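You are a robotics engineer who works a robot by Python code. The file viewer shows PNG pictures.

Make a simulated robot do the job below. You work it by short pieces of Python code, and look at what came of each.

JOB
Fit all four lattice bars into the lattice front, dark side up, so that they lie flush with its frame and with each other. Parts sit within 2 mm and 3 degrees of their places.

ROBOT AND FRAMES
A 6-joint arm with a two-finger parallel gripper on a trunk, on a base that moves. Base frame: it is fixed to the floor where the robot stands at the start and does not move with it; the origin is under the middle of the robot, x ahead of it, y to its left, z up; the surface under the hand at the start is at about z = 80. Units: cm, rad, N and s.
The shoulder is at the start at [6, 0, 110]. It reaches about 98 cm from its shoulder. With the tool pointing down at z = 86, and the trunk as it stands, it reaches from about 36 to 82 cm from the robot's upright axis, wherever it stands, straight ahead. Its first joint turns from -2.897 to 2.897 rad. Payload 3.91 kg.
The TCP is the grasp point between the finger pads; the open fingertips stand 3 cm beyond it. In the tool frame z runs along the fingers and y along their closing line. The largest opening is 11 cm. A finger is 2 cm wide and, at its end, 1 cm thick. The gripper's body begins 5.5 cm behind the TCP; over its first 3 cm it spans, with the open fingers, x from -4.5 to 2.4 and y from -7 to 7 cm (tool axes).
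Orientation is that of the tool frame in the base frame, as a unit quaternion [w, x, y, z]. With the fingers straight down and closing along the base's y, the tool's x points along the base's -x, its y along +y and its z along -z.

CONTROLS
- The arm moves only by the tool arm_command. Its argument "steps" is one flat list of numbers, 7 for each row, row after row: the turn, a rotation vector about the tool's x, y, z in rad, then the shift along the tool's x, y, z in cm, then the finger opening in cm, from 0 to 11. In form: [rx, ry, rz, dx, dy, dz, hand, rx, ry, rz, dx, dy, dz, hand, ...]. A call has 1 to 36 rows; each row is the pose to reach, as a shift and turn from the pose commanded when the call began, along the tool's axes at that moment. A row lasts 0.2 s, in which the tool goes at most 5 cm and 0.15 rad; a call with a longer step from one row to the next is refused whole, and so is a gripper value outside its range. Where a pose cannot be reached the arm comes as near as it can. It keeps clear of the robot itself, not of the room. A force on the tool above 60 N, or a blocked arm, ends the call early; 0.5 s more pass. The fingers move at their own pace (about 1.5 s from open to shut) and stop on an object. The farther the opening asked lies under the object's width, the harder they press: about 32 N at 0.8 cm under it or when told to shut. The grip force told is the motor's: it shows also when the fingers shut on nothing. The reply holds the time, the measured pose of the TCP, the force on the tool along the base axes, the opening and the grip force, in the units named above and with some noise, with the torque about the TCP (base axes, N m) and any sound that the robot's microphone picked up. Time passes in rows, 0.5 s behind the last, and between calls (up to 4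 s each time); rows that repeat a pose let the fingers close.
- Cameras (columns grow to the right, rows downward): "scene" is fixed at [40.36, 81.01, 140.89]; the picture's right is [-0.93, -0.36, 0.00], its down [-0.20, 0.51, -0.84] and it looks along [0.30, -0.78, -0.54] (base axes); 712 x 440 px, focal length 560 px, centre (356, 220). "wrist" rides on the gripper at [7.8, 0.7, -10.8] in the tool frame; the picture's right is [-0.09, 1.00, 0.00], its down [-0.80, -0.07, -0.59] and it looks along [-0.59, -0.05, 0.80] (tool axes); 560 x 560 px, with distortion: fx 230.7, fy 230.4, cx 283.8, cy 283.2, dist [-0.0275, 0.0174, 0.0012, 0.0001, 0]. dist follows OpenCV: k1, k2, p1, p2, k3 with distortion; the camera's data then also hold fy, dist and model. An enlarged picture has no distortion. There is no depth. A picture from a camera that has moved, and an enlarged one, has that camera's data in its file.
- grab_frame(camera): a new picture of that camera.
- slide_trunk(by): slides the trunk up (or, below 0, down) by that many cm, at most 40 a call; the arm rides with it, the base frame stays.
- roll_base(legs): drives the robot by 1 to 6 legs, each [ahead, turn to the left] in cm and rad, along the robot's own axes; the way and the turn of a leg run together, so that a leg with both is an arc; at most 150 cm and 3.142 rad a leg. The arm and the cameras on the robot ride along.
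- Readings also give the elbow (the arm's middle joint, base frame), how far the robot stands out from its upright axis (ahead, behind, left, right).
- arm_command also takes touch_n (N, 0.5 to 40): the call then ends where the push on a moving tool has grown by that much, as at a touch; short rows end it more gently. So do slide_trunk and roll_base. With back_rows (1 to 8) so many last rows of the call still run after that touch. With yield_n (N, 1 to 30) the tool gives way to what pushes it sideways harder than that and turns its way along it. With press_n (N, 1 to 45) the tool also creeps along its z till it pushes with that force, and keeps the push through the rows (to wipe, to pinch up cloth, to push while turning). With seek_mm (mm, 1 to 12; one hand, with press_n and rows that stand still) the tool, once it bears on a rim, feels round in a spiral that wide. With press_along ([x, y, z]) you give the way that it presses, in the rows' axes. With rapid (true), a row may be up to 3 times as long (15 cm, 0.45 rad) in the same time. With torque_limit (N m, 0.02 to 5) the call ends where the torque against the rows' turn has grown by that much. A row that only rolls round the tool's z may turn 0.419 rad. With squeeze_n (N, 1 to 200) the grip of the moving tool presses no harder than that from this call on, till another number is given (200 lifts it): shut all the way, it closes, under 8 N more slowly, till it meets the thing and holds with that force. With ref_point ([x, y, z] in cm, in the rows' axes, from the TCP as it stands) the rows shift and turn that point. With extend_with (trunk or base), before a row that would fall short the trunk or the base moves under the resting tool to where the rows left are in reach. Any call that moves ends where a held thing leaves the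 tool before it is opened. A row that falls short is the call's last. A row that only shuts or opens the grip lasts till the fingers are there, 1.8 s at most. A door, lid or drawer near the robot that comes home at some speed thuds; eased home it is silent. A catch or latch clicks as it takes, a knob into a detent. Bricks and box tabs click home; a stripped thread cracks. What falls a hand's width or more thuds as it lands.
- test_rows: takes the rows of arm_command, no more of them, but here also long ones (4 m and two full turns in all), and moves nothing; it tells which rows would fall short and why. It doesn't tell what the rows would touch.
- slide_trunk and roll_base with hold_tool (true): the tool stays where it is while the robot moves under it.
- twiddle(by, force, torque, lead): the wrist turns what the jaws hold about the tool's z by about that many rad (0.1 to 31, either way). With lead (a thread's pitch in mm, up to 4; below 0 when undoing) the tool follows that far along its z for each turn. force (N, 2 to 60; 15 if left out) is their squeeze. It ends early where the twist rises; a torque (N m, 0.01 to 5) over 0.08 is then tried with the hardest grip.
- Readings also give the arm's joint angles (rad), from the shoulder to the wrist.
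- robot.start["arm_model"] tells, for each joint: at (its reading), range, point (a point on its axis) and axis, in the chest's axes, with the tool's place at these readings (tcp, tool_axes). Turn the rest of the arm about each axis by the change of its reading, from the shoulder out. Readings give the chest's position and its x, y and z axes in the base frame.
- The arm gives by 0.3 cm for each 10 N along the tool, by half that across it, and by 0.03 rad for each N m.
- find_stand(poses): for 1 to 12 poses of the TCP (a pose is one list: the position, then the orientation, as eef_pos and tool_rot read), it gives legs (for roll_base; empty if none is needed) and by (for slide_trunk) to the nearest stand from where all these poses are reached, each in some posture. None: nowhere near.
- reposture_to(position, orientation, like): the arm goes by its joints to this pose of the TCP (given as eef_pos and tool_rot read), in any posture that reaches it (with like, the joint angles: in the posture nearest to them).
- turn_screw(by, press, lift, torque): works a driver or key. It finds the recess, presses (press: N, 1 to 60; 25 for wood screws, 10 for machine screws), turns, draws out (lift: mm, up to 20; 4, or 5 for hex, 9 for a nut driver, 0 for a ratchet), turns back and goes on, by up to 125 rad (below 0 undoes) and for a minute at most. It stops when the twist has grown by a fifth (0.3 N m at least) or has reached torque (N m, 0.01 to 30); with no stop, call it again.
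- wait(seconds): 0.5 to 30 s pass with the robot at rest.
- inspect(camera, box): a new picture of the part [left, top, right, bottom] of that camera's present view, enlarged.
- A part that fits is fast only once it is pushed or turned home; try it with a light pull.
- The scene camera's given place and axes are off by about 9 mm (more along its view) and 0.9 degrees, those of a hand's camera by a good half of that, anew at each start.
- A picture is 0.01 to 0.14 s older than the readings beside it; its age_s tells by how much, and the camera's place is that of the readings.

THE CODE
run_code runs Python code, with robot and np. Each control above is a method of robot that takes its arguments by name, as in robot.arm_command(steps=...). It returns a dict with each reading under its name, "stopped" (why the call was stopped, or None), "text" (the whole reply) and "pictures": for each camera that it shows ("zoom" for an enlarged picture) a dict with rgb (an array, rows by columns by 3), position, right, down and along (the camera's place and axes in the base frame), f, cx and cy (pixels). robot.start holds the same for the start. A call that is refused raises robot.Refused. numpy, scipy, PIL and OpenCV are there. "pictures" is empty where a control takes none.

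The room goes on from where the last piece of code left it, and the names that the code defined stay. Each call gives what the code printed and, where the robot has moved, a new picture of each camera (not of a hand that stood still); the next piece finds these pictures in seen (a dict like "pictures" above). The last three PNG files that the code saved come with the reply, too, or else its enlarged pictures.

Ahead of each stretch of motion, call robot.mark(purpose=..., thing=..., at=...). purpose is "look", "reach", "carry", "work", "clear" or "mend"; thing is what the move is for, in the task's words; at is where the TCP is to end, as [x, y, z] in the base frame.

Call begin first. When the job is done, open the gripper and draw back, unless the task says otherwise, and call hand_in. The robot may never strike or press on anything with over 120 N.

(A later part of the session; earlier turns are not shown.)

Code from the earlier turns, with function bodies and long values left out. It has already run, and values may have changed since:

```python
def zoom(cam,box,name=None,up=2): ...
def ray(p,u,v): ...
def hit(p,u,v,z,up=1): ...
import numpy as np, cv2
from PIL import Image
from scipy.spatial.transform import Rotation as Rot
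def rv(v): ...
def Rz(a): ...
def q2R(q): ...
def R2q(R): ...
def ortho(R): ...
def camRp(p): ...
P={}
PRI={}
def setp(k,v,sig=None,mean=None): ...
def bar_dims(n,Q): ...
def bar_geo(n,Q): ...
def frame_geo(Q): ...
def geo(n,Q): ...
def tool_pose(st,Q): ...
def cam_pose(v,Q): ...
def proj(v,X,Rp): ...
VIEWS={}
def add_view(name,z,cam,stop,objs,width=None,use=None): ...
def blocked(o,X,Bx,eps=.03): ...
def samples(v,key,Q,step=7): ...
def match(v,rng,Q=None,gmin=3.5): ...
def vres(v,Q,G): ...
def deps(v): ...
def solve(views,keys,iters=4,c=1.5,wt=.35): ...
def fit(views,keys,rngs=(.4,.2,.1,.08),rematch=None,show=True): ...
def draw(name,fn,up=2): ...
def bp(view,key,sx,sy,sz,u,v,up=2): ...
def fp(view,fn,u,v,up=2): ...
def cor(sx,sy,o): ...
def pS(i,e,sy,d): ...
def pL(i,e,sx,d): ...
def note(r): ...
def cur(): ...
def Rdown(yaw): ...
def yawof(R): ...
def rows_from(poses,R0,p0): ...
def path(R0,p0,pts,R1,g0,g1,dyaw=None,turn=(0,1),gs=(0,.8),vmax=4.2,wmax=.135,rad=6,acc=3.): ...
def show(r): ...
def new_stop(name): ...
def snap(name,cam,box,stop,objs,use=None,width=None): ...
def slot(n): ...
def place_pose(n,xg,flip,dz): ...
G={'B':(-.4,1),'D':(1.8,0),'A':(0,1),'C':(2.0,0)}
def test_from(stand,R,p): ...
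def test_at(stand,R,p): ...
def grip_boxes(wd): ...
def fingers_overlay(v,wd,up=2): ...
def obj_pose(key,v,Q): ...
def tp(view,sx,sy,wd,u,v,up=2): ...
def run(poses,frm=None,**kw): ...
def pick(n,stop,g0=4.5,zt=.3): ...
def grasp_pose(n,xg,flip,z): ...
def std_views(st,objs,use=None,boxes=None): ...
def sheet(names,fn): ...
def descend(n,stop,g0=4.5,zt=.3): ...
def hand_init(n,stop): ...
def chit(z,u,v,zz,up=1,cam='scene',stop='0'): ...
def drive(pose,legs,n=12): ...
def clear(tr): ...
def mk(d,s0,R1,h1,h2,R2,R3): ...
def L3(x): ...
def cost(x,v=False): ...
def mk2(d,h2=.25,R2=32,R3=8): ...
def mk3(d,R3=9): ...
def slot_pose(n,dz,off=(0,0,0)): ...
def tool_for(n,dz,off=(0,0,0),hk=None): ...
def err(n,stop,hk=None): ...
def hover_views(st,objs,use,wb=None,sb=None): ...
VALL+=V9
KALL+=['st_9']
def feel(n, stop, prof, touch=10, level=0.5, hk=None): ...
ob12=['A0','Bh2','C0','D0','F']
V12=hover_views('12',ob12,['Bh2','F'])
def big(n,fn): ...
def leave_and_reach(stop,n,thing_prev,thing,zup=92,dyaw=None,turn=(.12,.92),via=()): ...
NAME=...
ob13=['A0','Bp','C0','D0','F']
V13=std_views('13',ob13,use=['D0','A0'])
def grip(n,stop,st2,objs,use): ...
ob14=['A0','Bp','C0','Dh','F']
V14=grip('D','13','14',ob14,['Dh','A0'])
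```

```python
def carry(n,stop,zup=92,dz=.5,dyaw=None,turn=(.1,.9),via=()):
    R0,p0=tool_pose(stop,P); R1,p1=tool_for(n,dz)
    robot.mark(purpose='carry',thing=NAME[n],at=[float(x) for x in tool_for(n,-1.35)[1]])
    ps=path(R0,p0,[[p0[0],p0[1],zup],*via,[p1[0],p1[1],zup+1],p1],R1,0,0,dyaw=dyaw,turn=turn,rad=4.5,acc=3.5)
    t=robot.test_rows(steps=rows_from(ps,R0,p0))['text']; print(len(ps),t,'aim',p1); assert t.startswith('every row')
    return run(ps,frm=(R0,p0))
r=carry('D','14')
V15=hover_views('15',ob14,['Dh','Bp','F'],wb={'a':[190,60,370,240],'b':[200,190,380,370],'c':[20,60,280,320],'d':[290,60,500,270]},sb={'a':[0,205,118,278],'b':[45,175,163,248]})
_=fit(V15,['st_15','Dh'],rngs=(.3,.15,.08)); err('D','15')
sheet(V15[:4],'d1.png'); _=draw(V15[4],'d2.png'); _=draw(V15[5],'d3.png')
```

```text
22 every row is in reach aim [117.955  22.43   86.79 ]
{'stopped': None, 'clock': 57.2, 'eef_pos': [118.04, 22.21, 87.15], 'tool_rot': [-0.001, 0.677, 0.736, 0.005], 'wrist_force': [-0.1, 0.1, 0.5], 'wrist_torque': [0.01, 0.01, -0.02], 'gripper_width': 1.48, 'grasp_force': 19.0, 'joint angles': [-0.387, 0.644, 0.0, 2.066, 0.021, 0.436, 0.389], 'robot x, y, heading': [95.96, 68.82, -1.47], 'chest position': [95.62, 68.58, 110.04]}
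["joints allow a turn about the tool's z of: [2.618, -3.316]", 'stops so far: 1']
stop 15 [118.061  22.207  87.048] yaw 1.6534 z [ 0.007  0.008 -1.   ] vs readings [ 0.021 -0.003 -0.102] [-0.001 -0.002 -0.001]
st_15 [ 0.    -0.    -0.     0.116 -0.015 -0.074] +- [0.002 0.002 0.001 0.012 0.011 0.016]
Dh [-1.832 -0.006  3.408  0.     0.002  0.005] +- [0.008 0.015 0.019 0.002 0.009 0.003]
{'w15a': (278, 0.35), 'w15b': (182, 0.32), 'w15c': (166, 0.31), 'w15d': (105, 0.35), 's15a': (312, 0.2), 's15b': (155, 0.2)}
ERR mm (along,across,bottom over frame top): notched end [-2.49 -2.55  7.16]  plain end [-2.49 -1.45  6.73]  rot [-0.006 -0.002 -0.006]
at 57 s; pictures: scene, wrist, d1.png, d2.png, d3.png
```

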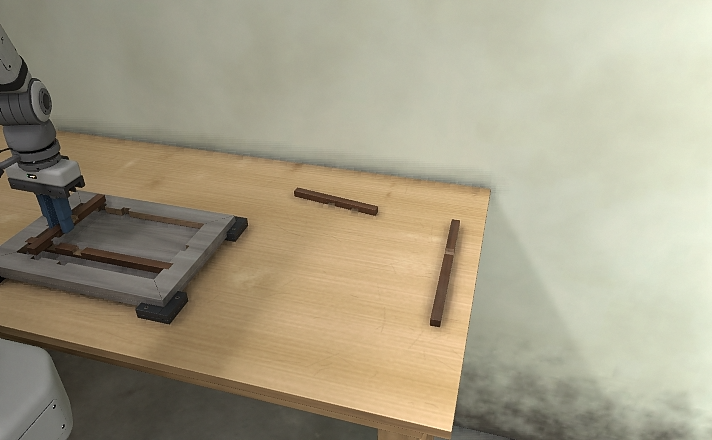

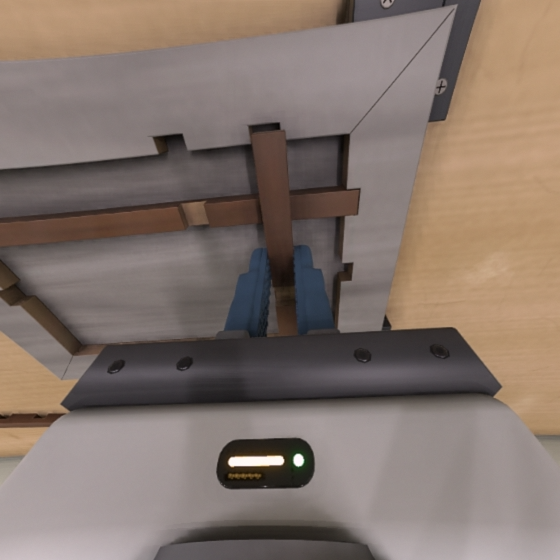

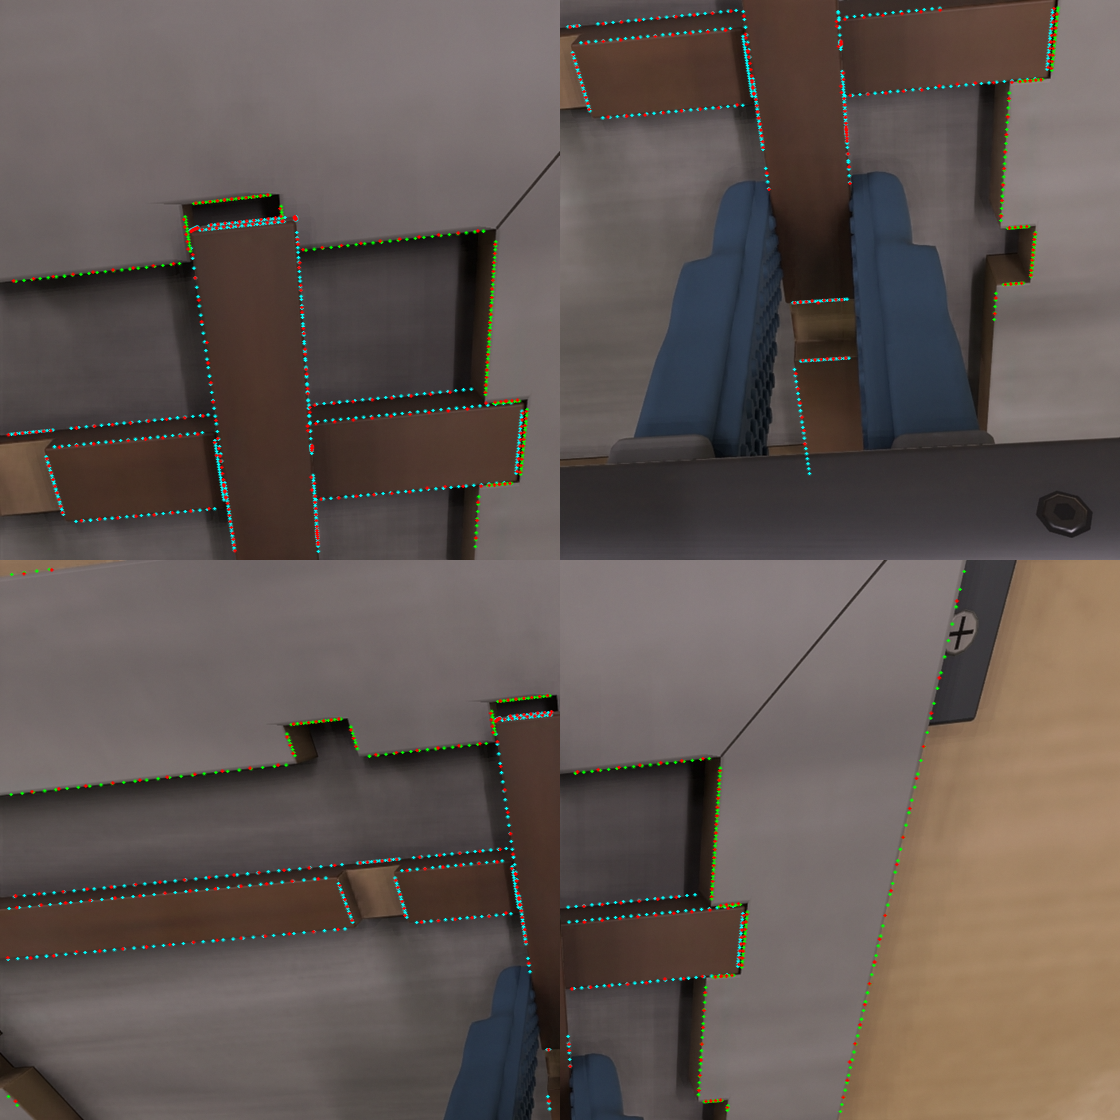

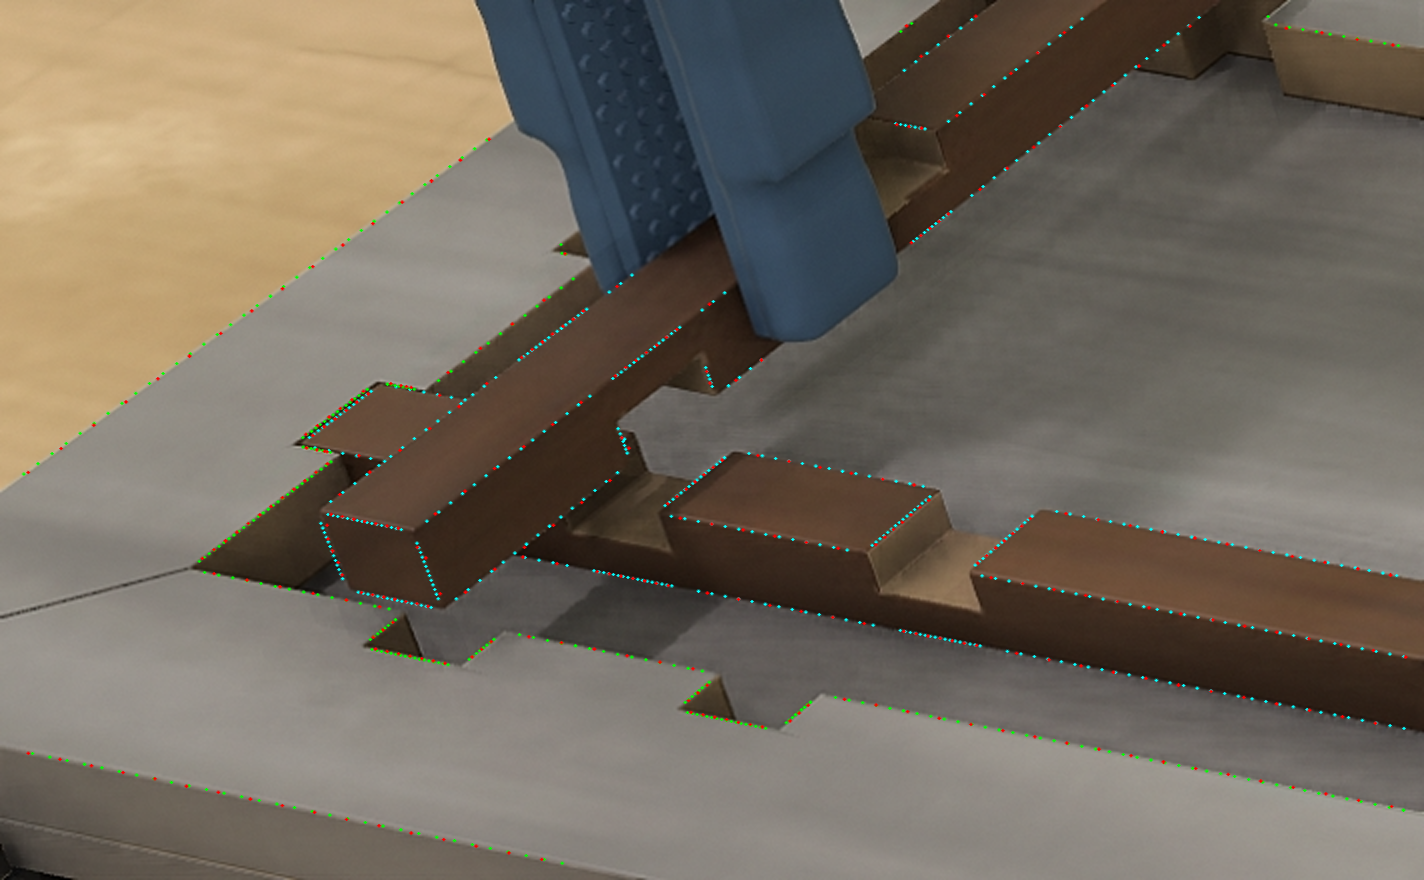

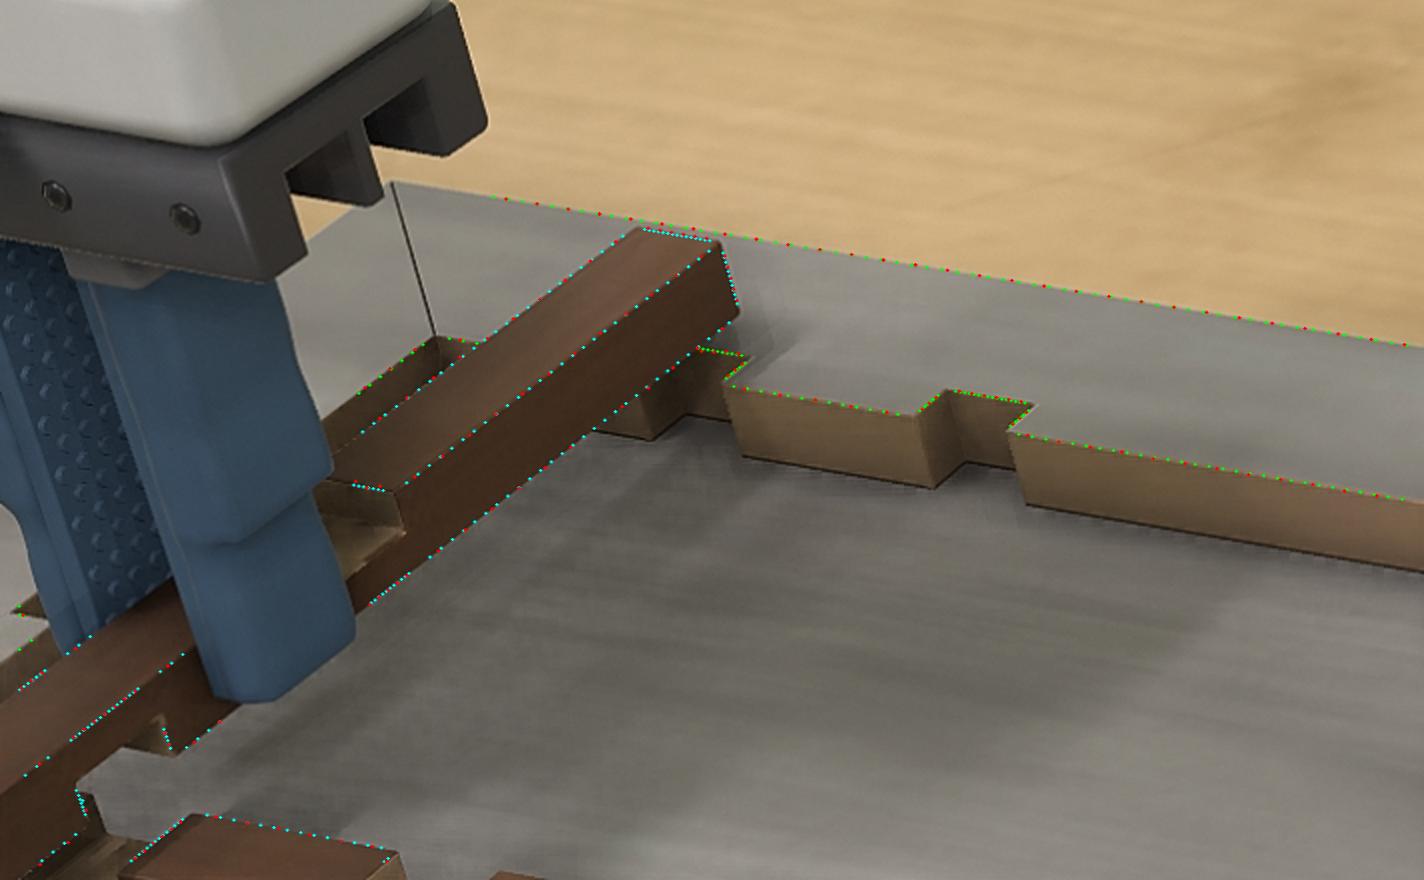

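```python
VALL+=V12+V13+V15; KALL+=['st_12','Bh2','st_13','Bp','st_15','Dh']
C=fit(VALL,KALL,rngs=(.08,),rematch=V12+V13+V15,show=False)
for k in('bd','np','fd','F','Bp','Dh','st_15','wc'): print(k,P[k])
err('D','15')
def approach(n,stop,dz=.2,off=(0,0,0),hk=None):
    R0,p0=tool_pose(stop,P); R1,p1=tool_for(n,dz,off,hk); print('shift',p1-p0,Rot.from_matrix(R1@R0.T).as_rotvec())
    d=Rot.from_matrix(R1@R0.T).as_rotvec()
    ps=[(rv(d*a)@R0,p0+(p1-p0)*[a,a,b],0) for a,b in((.5,.3),(.9,.7),(1,1))]
    return run(ps,frm=(R0,p0))
r=approach('D','15')
WB={'a':[190,60,370,240],'b':[200,190,380,370],'c':[20,60,280,320],'d':[290,60,500,270]}; SB={'a':[0,205,118,278],'b':[45,175,163,248]}
V16=hover_views('16',ob14,['Dh','Bp','F'],wb=WB,sb=SB)
_=fit(V16,['st_16'],rngs=(.3,.15,.08)); err('D','16'); big(V16[0],'d1.png')
```

```text
bd [28.204 18.174  1.592  1.333  1.708]
np [ 8.828  3.619  4.593 -0.613]
fd [13.318  8.3    4.02   0.836  1.652]
F [109.291  19.848  82.865   0.088  -0.     -0.   ]
Bp [-0.011  4.566 -1.357 -0.     0.002  0.   ]
Dh [-1.829 -0.     3.438  0.     0.     0.004]
st_15 [-0.     0.    -0.001  0.082 -0.025 -0.051]
wc [ 0.002  0.001 -0.006 -0.001  0.019  0.543]
ERR mm (along,across,bottom over frame top): notched end [-2.64 -2.66  7.04]  plain end [-2.64 -1.55  6.6 ]  rot [-0.007 -0.002 -0.006]
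shift [-0.219  0.254 -0.487] [-0.003  0.007  0.006]
{'stopped': None, 'clock': 58.0, 'eef_pos': [117.65, 22.52, 86.61], 'tool_rot': [-0.004, 0.675, 0.738, 0.001], 'wrist_force': [-1.6, 0.9, 0.0], 'wrist_torque': [0.03, 0.02, 0.02], 'gripper_width': 1.48, 'grasp_force': 18.9, 'joint angles': [-0.387, 0.651, 0.0, 2.075, 0.0, 0.422, 0.398], 'robot x, y, heading': [95.96, 68.82, -1.47], 'chest position': [95.61, 68.58, 110.03]}
["joints allow a turn about the tool's z of: [2.618, -3.316]", 'stops so far: 1']
stop 16 [117.672  22.38   86.628] yaw 1.6622 z [-0.002  0.005 -1.   ] vs readings [ 0.022 -0.14   0.018] [-0.001 -0.003  0.002]
st_16 [-0.     0.001  0.     0.148  0.032 -0.145] +- [0.001 0.002 0.001 0.011 0.006 0.01 ]
{'w16a': (280, 0.17), 'w16b': (208, 0.17), 'w16c': (160, 0.14), 'w16d': (113, 0.1), 's16a': (315, 0.15), 's16b': (151, 0.16)}
ERR mm (along,across,bottom over frame top): notched end [-0.11  1.38  1.8 ]  plain end [-0.11  0.74  1.62]  rot [ 0.002 -0.001  0.004]
at 58 s; pictures: scene, wrist, d1.png
```

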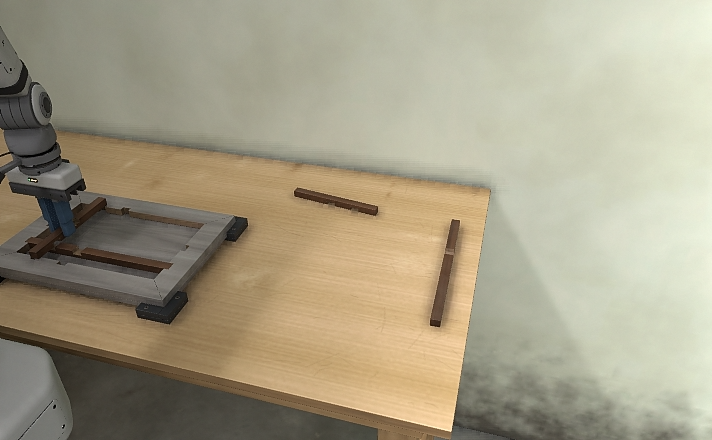

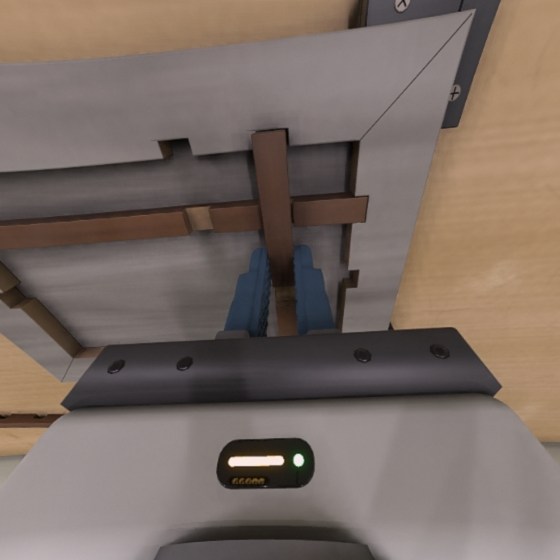

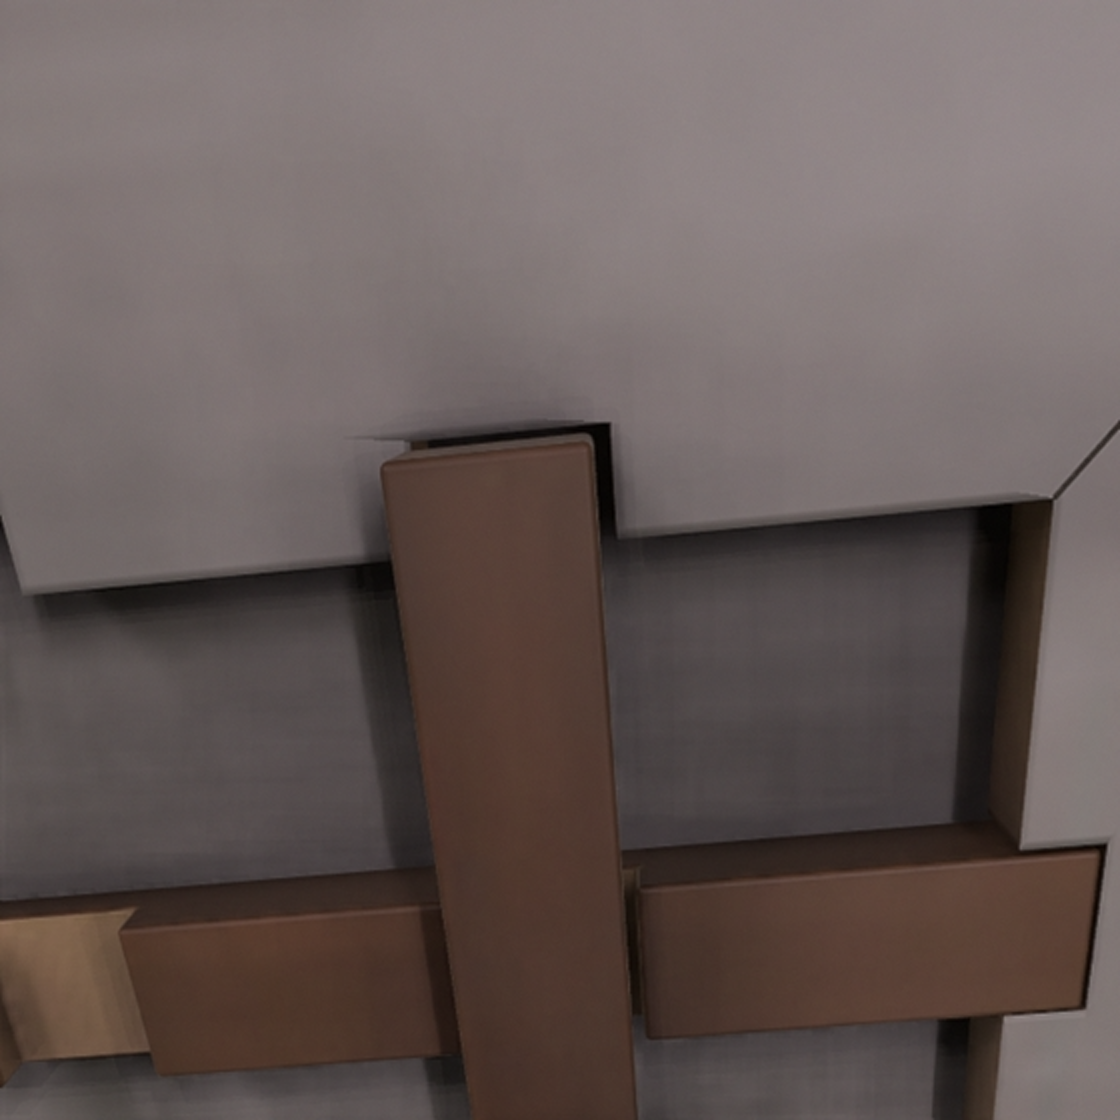

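```python
r=feel('D','16',[(0,.08,-.01),(0,.04,-.12),(0,.01,-.16),(0,-.025,-.18),(0,-.055,-.2),(-.01,-.02,-.32),(-.01,0,-.55),(-.01,0,-.8),(-.01,0,-1.1),(-.01,0,-1.35),(-.01,0,-1.52)])
setp('Dh2',P['Dh'],[.2,.05,.2,.01,.02,.03]); ob17=['A0','Bp','C0','Dh2','F']
V17=hover_views('17',ob17,['Dh2','Bp','F'],wb=WB,sb=SB)
_=fit(V17,['st_17','Dh2'],rngs=(.3,.15,.08)); err('D','17','Dh2'); big(V17[0],'d1.png'); big(V17[4],'d2.png'); big(V17[5],'d3.png')
```

```text
{'stopped': None, 'clock': 60.5, 'eef_pos': [117.74, 22.45, 85.17], 'tool_rot': [-0.003, 0.678, 0.736, 0.001], 'wrist_force': [-1.1, 0.2, 7.5], 'wrist_torque': [0.11, 0.03, -0.03], 'gripper_width': 1.48, 'grasp_force': 18.9, 'joint angles': [-0.389, 0.688, 0.0, 2.068, 0.002, 0.393, 0.407], 'robot x, y, heading': [95.96, 68.82, -1.47], 'chest position': [95.58, 68.62, 110.05]}
["joints allow a turn about the tool's z of: [2.618, -3.316]", 'stops so far: 1']
stop 17 [117.753  22.407  84.949] yaw 1.6559 z [-0.002  0.008 -1.   ] vs readings [ 0.013 -0.043 -0.221] [ 0.002 -0.001  0.003]
st_17 [-0.001  0.    -0.001  0.177  0.024 -0.004] +- [0.002 0.002 0.001 0.007 0.007 0.014]
Dh2 [-1.809  0.005  3.43   0.002  0.005  0.007] +- [0.01  0.018 0.018 0.002 0.009 0.003]
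{'w17a': (254, 0.16), 'w17b': (224, 0.19), 'w17c': (160, 0.16), 'w17d': (117, 0.15), 's17a': (307, 0.19), 's17b': (149, 0.2)}
ERR mm (along,across,bottom over frame top): notched end [  0.26  -0.2  -13.62]  plain end [  0.26   0.26 -13.64]  rot [ 0.006 -0.    -0.003]
at 61 s; pictures: scene, wrist, d1.png, d2.png, d3.png
```

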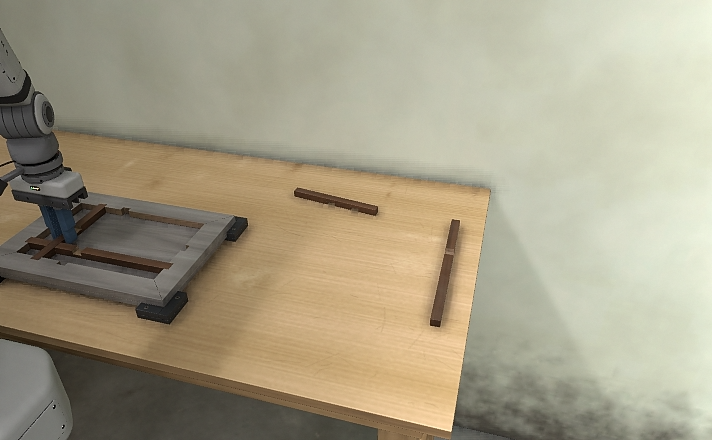

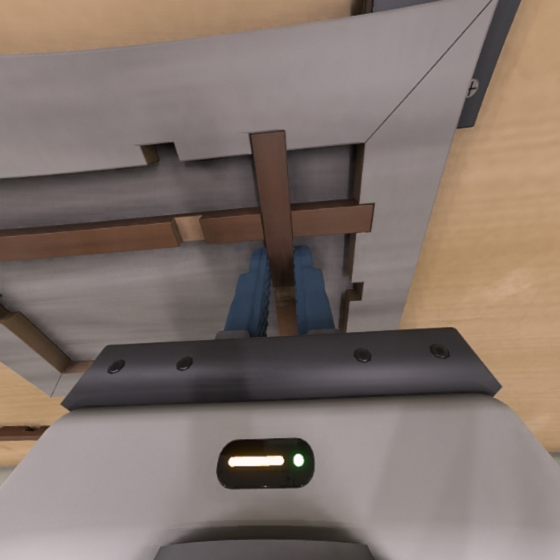

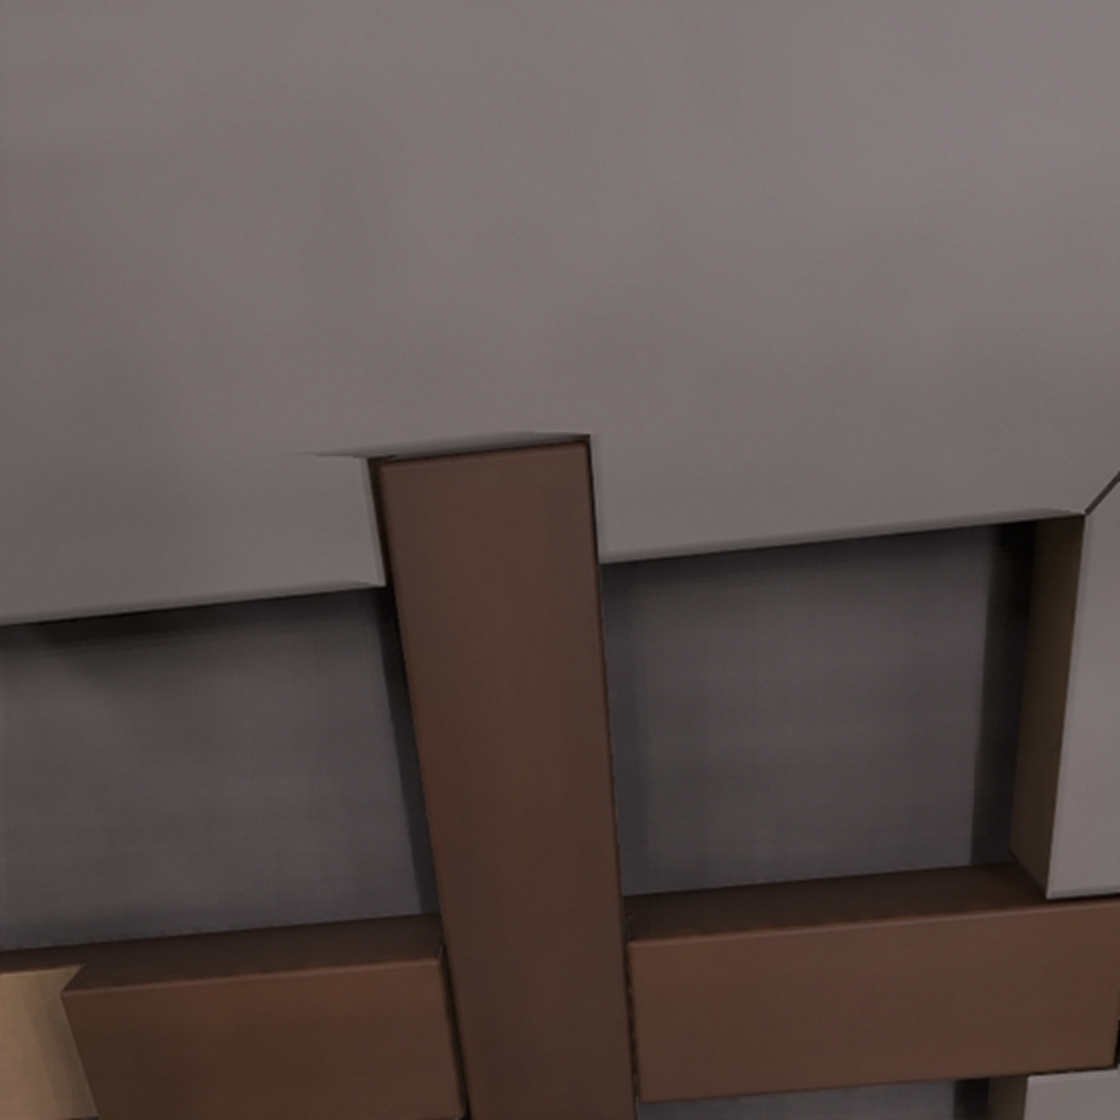

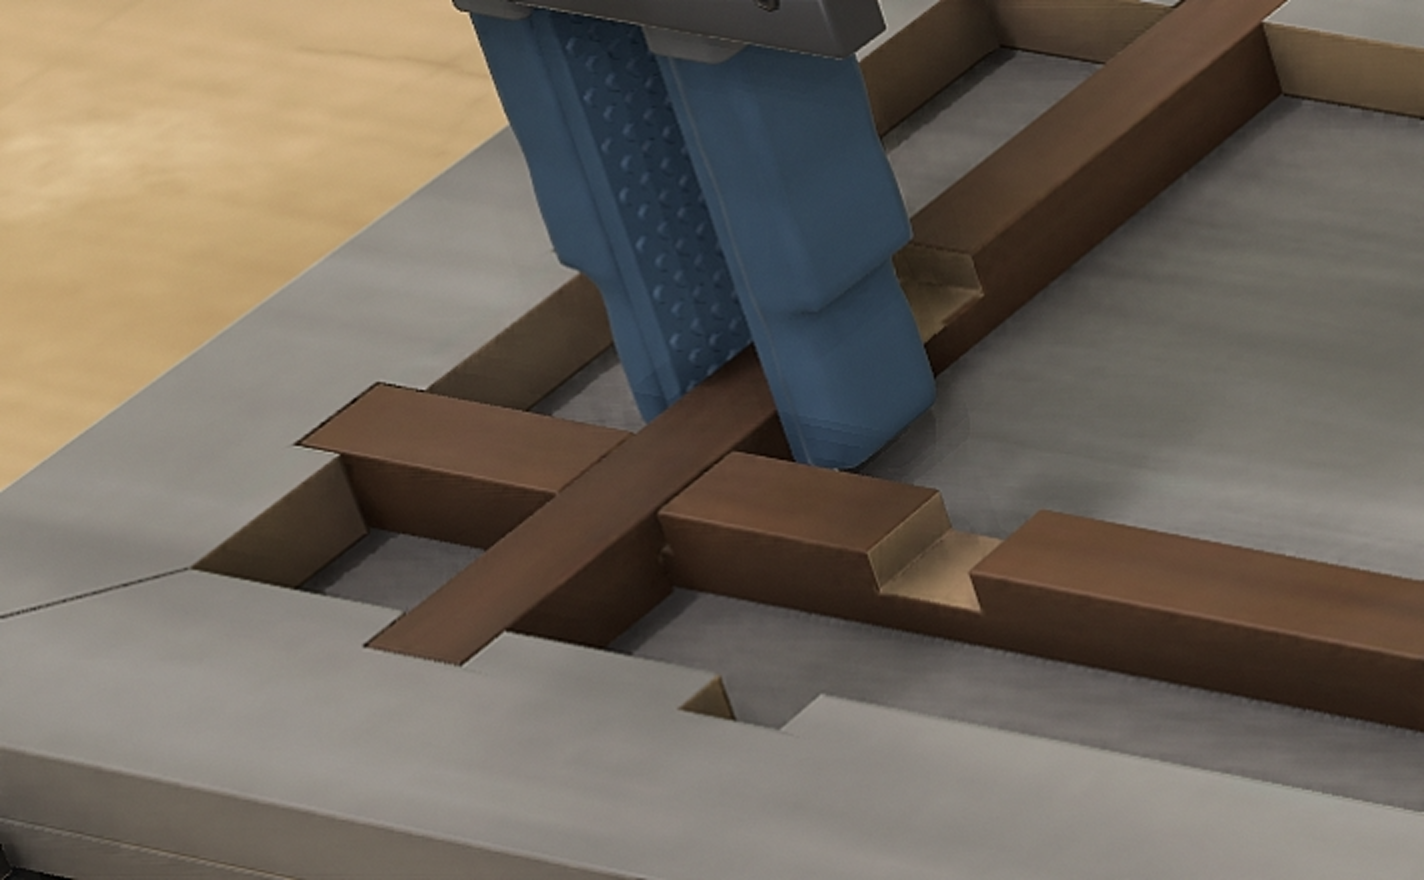

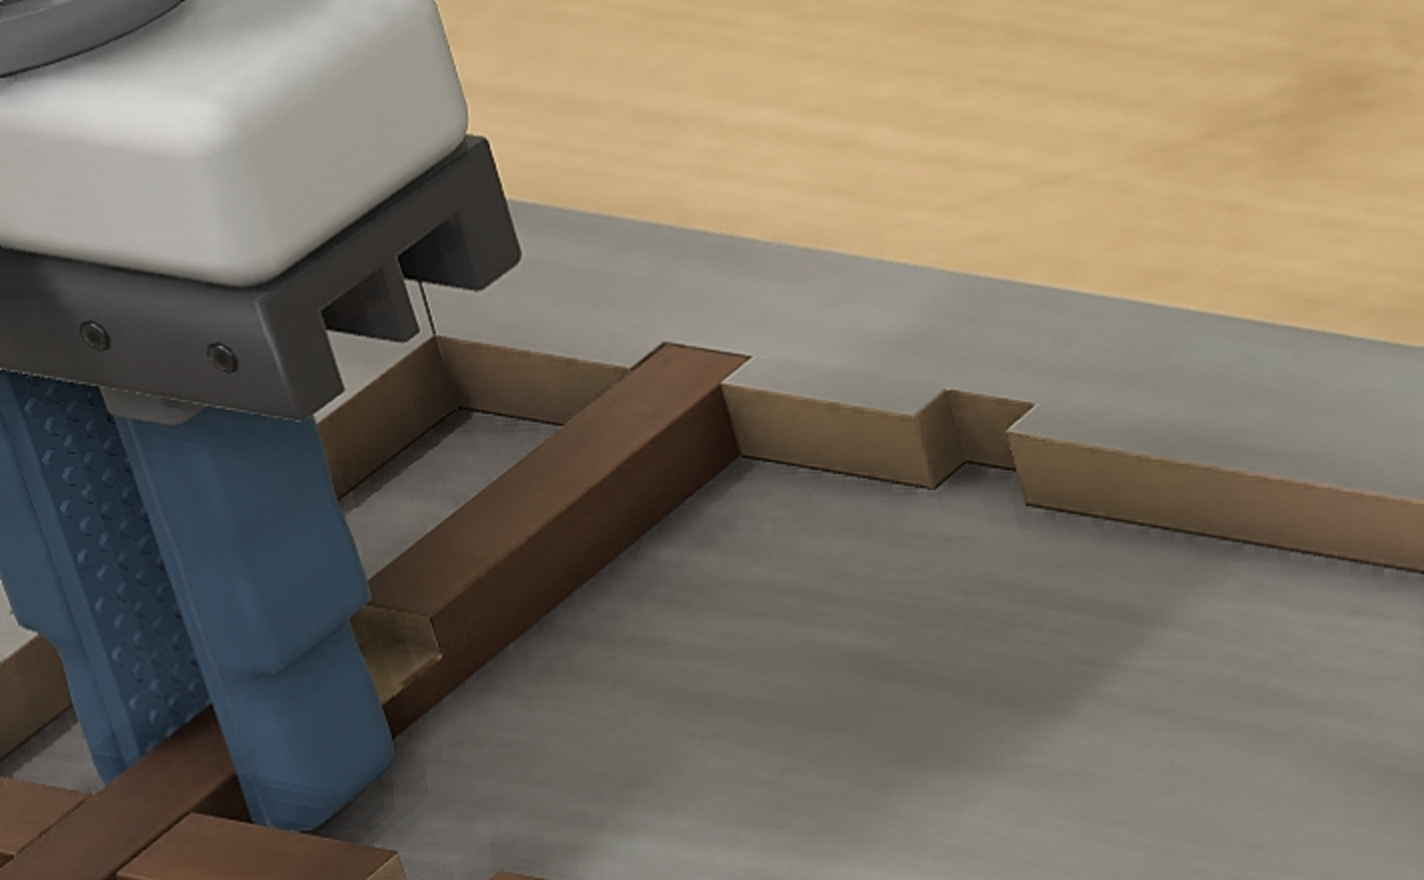

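```python
G['A']=(0.0,1)
r=leave_and_reach('17','A',NAME['D'],NAME['A'])
setp('Dp',[P['np'][0],0,-1.35,np.pi/2,0,0],[.1,.1,.1,.005,.005,.005])
ob18=['A0','Bp','C0','Dp','F']
w=new_stop('18'); PRI['st_18']=(np.zeros(6),np.array([.003,.003,.004,.15,.15,.1]))
V18=std_views('18',ob18,use=['C0','A0'])
for k,b in {'a':[0,205,118,278],'b':[45,175,163,248],'c':[85,225,203,298]}.items(): snap('s18'+k,'scene',b,'18',ob18,use=['Bp','Dp','F']); V18.append('s18'+k)
_=fit(V18,['st_18','Bp','Dp'],rngs=(.4,.2,.08)); sheet(V18[:4],'d1.png')
```

```text
{'stopped': None, 'clock': 61.7, 'eef_pos': [117.74, 22.44, 85.14], 'tool_rot': [-0.004, 0.677, 0.736, 0.001], 'wrist_force': [0.3, -0.5, -0.2], 'wrist_torque': [0.0, -0.02, 0.04], 'gripper_width': 2.81, 'grasp_force': 0.0, 'joint angles': [-0.389, 0.688, 0.0, 2.07, 0.002, 0.393, 0.408], 'robot x, y, heading': [95.96, 68.82, -1.47], 'chest position': [95.61, 68.59, 110.03]}
['mean force: [-0.18, -0.01, 0.13]', "joints allow a turn about the tool's z of: [2.618, -3.316]", 'stops so far: 1']
22 every row is in reach
{'stopped': None, 'clock': 66.6, 'eef_pos': [52.94, 4.22, 87.74], 'tool_rot': [0.002, 0.668, 0.744, -0.004], 'wrist_force': [-0.5, 0.0, 0.7], 'wrist_torque': [0.01, -0.03, 0.02], 'gripper_width': 4.5, 'grasp_force': 0.1, 'joint angles': [0.74, 1.162, 0.0, 0.901, 0.002, 1.073, -0.747], 'robot x, y, heading': [95.96, 68.82, -1.47], 'chest position': [95.6, 68.59, 110.04]}
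["joints allow a turn about the tool's z of: [3.665, -2.269]", 'stops so far: 1']
stop 18 [52.94   4.149 87.557] yaw 1.6815 z [-0.002 -0.005 -1.   ] vs readings [ 0.    -0.071 -0.183] [ 0.004 -0.     0.003]
st_18 [-0.     0.    -0.001  0.035  0.004 -0.04 ] +- [0.003 0.003 0.001 0.021 0.06  0.076]
Bp [-0.027  4.592 -1.332  0.002  0.001 -0.002] +- [0.06  0.057 0.053 0.002 0.005 0.002]
Dp [ 8.806 -0.    -1.344  1.568  0.002  0.001] +- [0.063 0.06  0.05  0.003 0.005 0.003]
{'w18a': (69, 0.22), 'w18b': (105, 0.17), 'w18c': (89, 0.27), 'w18d': (88, 0.19), 's18a': (363, 0.23), 's18b': (225, 0.22), 's18c': (224, 0.14)}
at 67 s; pictures: scene, wrist, d1.png
```

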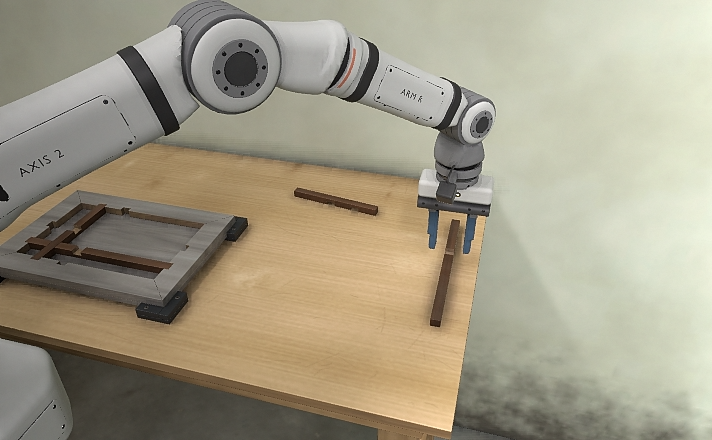

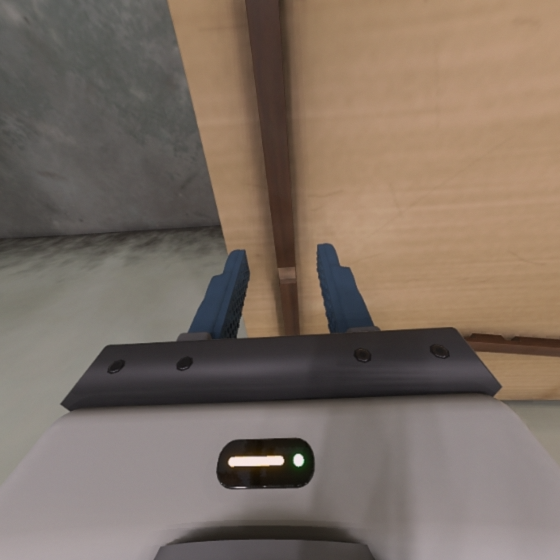

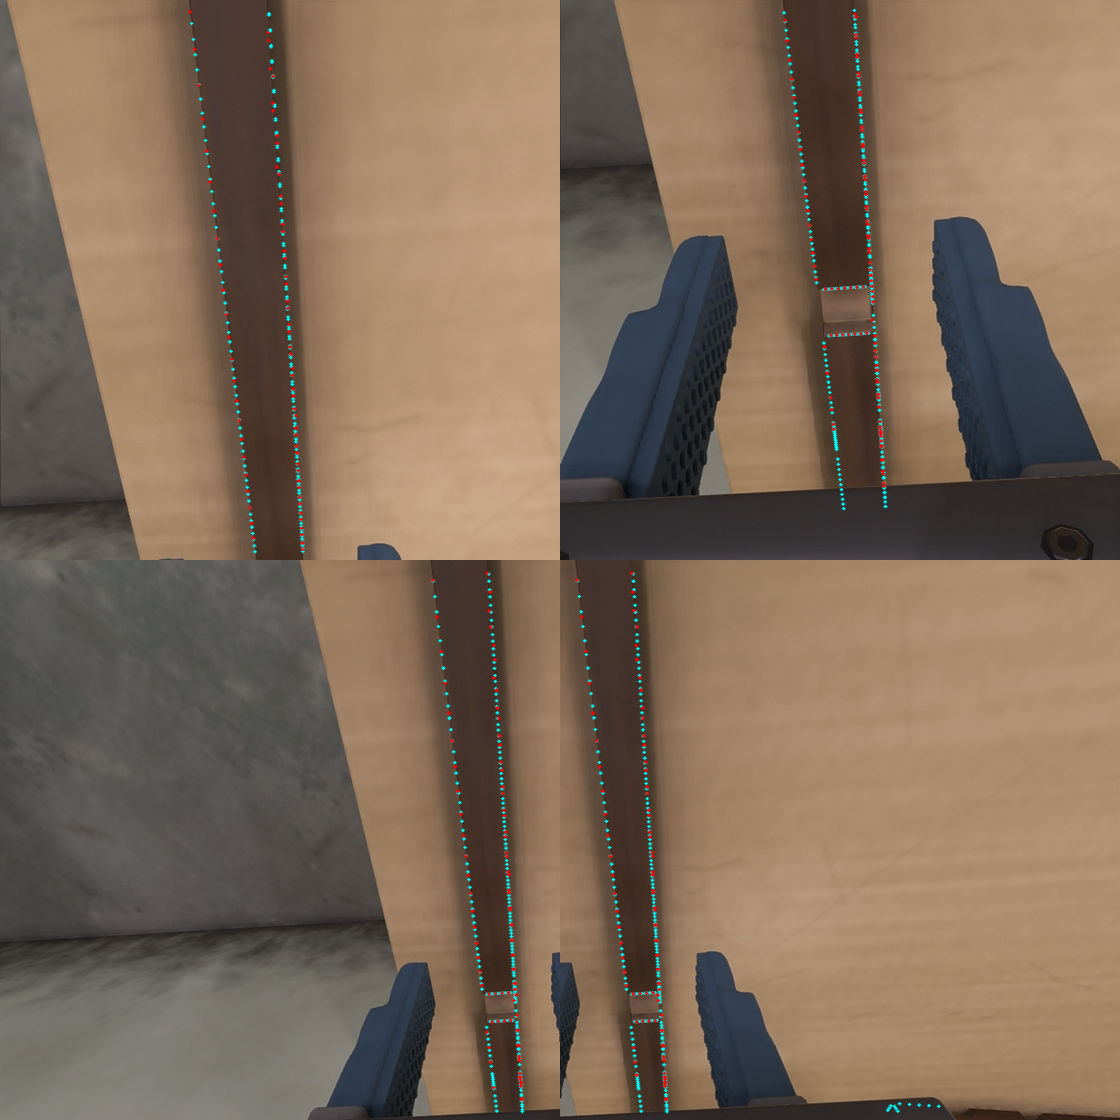

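```python
ob19=['Ah','Bp','C0','Dp','F']
V19=grip('A','18','19',ob19,['Ah'])
snap('s19','scene',[385,250,505,330],'19',ob19,use=['Ah']); V19.append('s19')
_=fit(V19,['st_19','Ah'],rngs=(.3,.15,.08)); sheet(V19[:2],'d1.png'); _=draw('s19','d2.png'); print(obj_pose('Ah',{'stop':'19'},P))
```

```text
from [52.975  4.153 87.518] to [53.063  4.141 83.136] dyaw -0.0005312703056983281
{'stopped': None, 'clock': 68.0, 'eef_pos': [53.16, 4.23, 83.4], 'tool_rot': [0.003, 0.668, 0.744, 0.001], 'wrist_force': [0.1, -0.2, 0.3], 'wrist_torque': [-0.01, 0.0, 0.03], 'gripper_width': 4.5, 'grasp_force': 0.0, 'joint angles': [0.74, 1.236, 0.0, 0.874, 0.007, 1.035, -0.75], 'robot x, y, heading': [95.96, 68.82, -1.47], 'chest position': [95.59, 68.58, 110.04]}
["joints allow a turn about the tool's z of: [3.665, -2.269]", 'stops so far: 1']
{'stopped': None, 'clock': 69.8, 'eef_pos': [53.13, 4.26, 83.39], 'tool_rot': [0.003, 0.668, 0.744, 0.002], 'wrist_force': [-0.1, -0.9, 0.7], 'wrist_torque': [-0.06, -0.01, -0.02], 'gripper_width': 1.52, 'grasp_force': 19.5, 'joint angles': [0.742, 1.236, 0.0, 0.873, 0.007, 1.035, -0.75], 'robot x, y, heading': [95.96, 68.82, -1.47], 'chest position': [95.6, 68.59, 110.03]}
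['mean force: [-0.02, 0.02, 0.62]', "joints allow a turn about the tool's z of: [3.665, -2.269]", 'stops so far: 1']
stop 19 [52.879  4.048 83.206] yaw 1.6808 z [ 0.006 -0.002 -1.   ] vs readings [-0.251 -0.212 -0.184] [-0.001  0.002  0.002]
st_19 [ 0.    -0.    -0.001  0.177  0.035 -0.014] +- [0.003 0.003 0.002 0.031 0.103 0.078]
Ah [-0.029  0.022  3.412  3.143  0.006  0.001] +- [0.082 0.016 0.087 0.002 0.01  0.004]
{'w19a': (69, 0.23), 'w19b': (61, 0.14), 'w19c': (62, 0.28), 'w19d': (57, 0.3), 's19': (108, 0.2)}
(array([[ 0.111,  0.994, -0.012],
       [-0.994,  0.111,  0.001],
       [ 0.002,  0.011,  1.   ]]), array([53.101,  4.051, 79.781]))
at 70 s; pictures: scene, wrist, d1.png, d2.png
```

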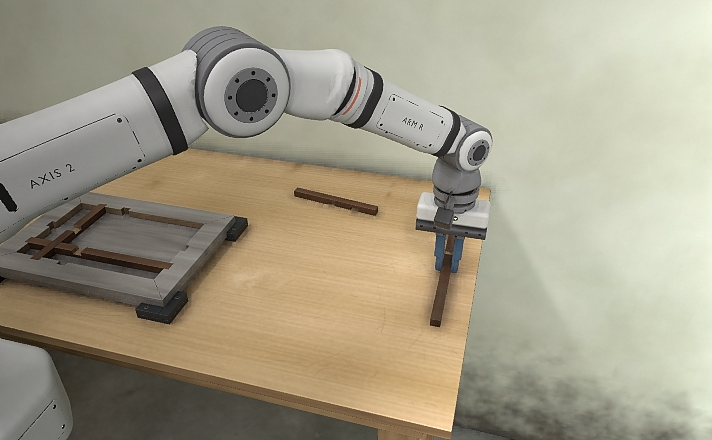

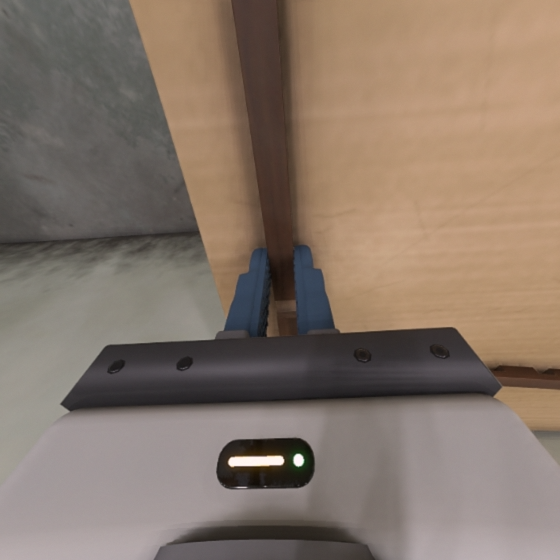

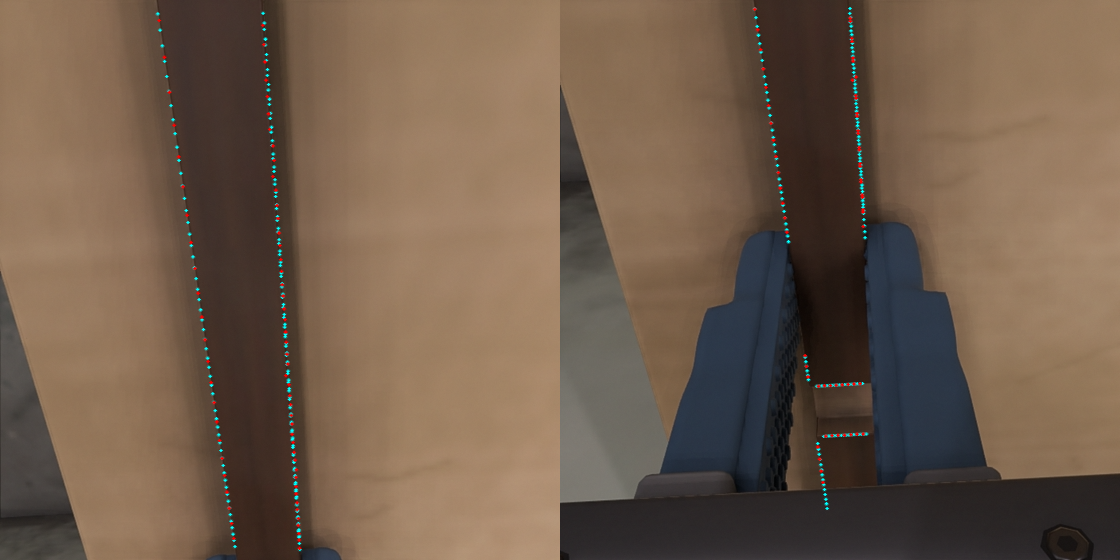

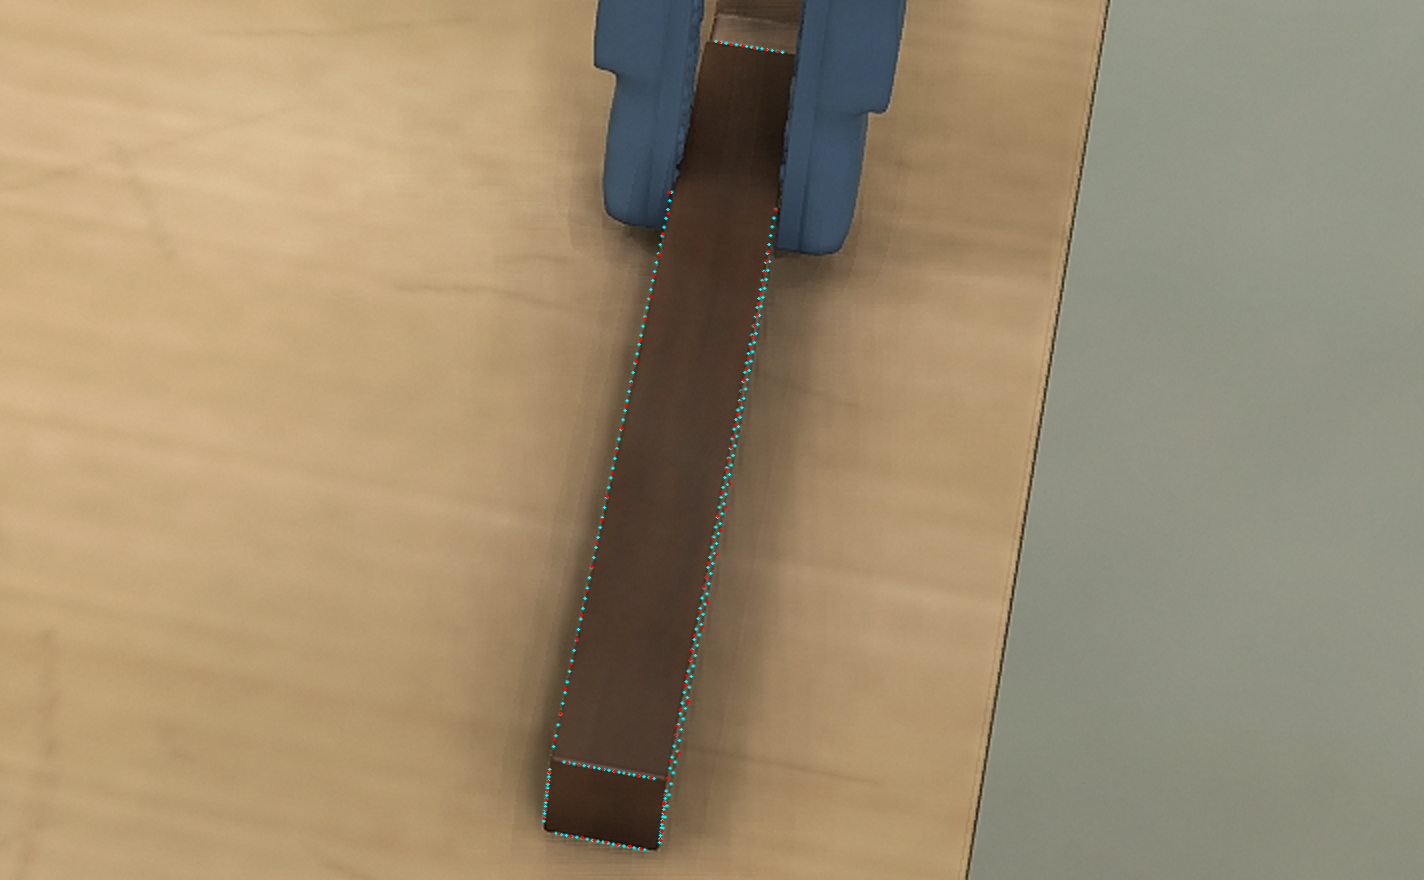

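```python
r=carry('A','19')
WBL={'a':[200,10,440,250],'b':[230,200,390,360],'c':[100,190,280,370],'d':[300,130,520,350]}; SBL={'a':[10,190,128,263],'b':[95,210,213,283]}
V20=hover_views('20',ob19,['Ah','Bp','Dp','F'],wb=WBL,sb=SBL)
_=fit(V20,['st_20','Ah'],rngs=(.3,.15,.08)); err('A','20')
sheet(V20[:4],'d1.png'); _=draw(V20[4],'d2.png'); _=draw(V20[5],'d3.png')
```

```text
22 every row is in reach aim [109.315  19.232  86.776]
{'stopped': None, 'clock': 74.6, 'eef_pos': [109.43, 19.37, 86.6], 'tool_rot': [0.0, -0.041, 0.999, -0.001], 'wrist_force': [0.1, 0.4, -0.4], 'wrist_torque': [-0.01, 0.0, -0.01], 'gripper_width': 1.52, 'grasp_force': 19.2, 'joint angles': [-0.192, 0.644, 0.0, 2.089, -0.002, 0.407, -1.358], 'robot x, y, heading': [95.96, 68.82, -1.47], 'chest position': [95.6, 68.58, 110.04]}
["joints allow a turn about the tool's z of: [4.363, -1.571]", 'stops so far: 1']
stop 20 [109.481  19.147  86.625] yaw -3.0579 z [-0.001 -0.002 -1.   ] vs readings [ 0.051 -0.223  0.025] [-0.     0.001  0.002]
st_20 [ 0.001  0.     0.001  0.009  0.036 -0.003] +- [0.001 0.002 0.001 0.02  0.011 0.012]
Ah [-0.035 -0.     3.418  3.139 -0.004  0.002] +- [0.026 0.017 0.021 0.001 0.011 0.002]
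{'w20a': (120, 0.59), 'w20b': (156, 0.46), 'w20c': (90, 0.11), 'w20d': (161, 0.46), 's20a': (359, 0.2), 's20b': (316, 0.12)}
ERR mm (along,across,bottom over frame top): notched end [ 1.71 -1.58  2.97]  plain end [1.72 0.16 3.81]  rot [-0.006  0.003 -0.006]
at 75 s; pictures: scene, wrist, d1.png, d2.png, d3.png
```

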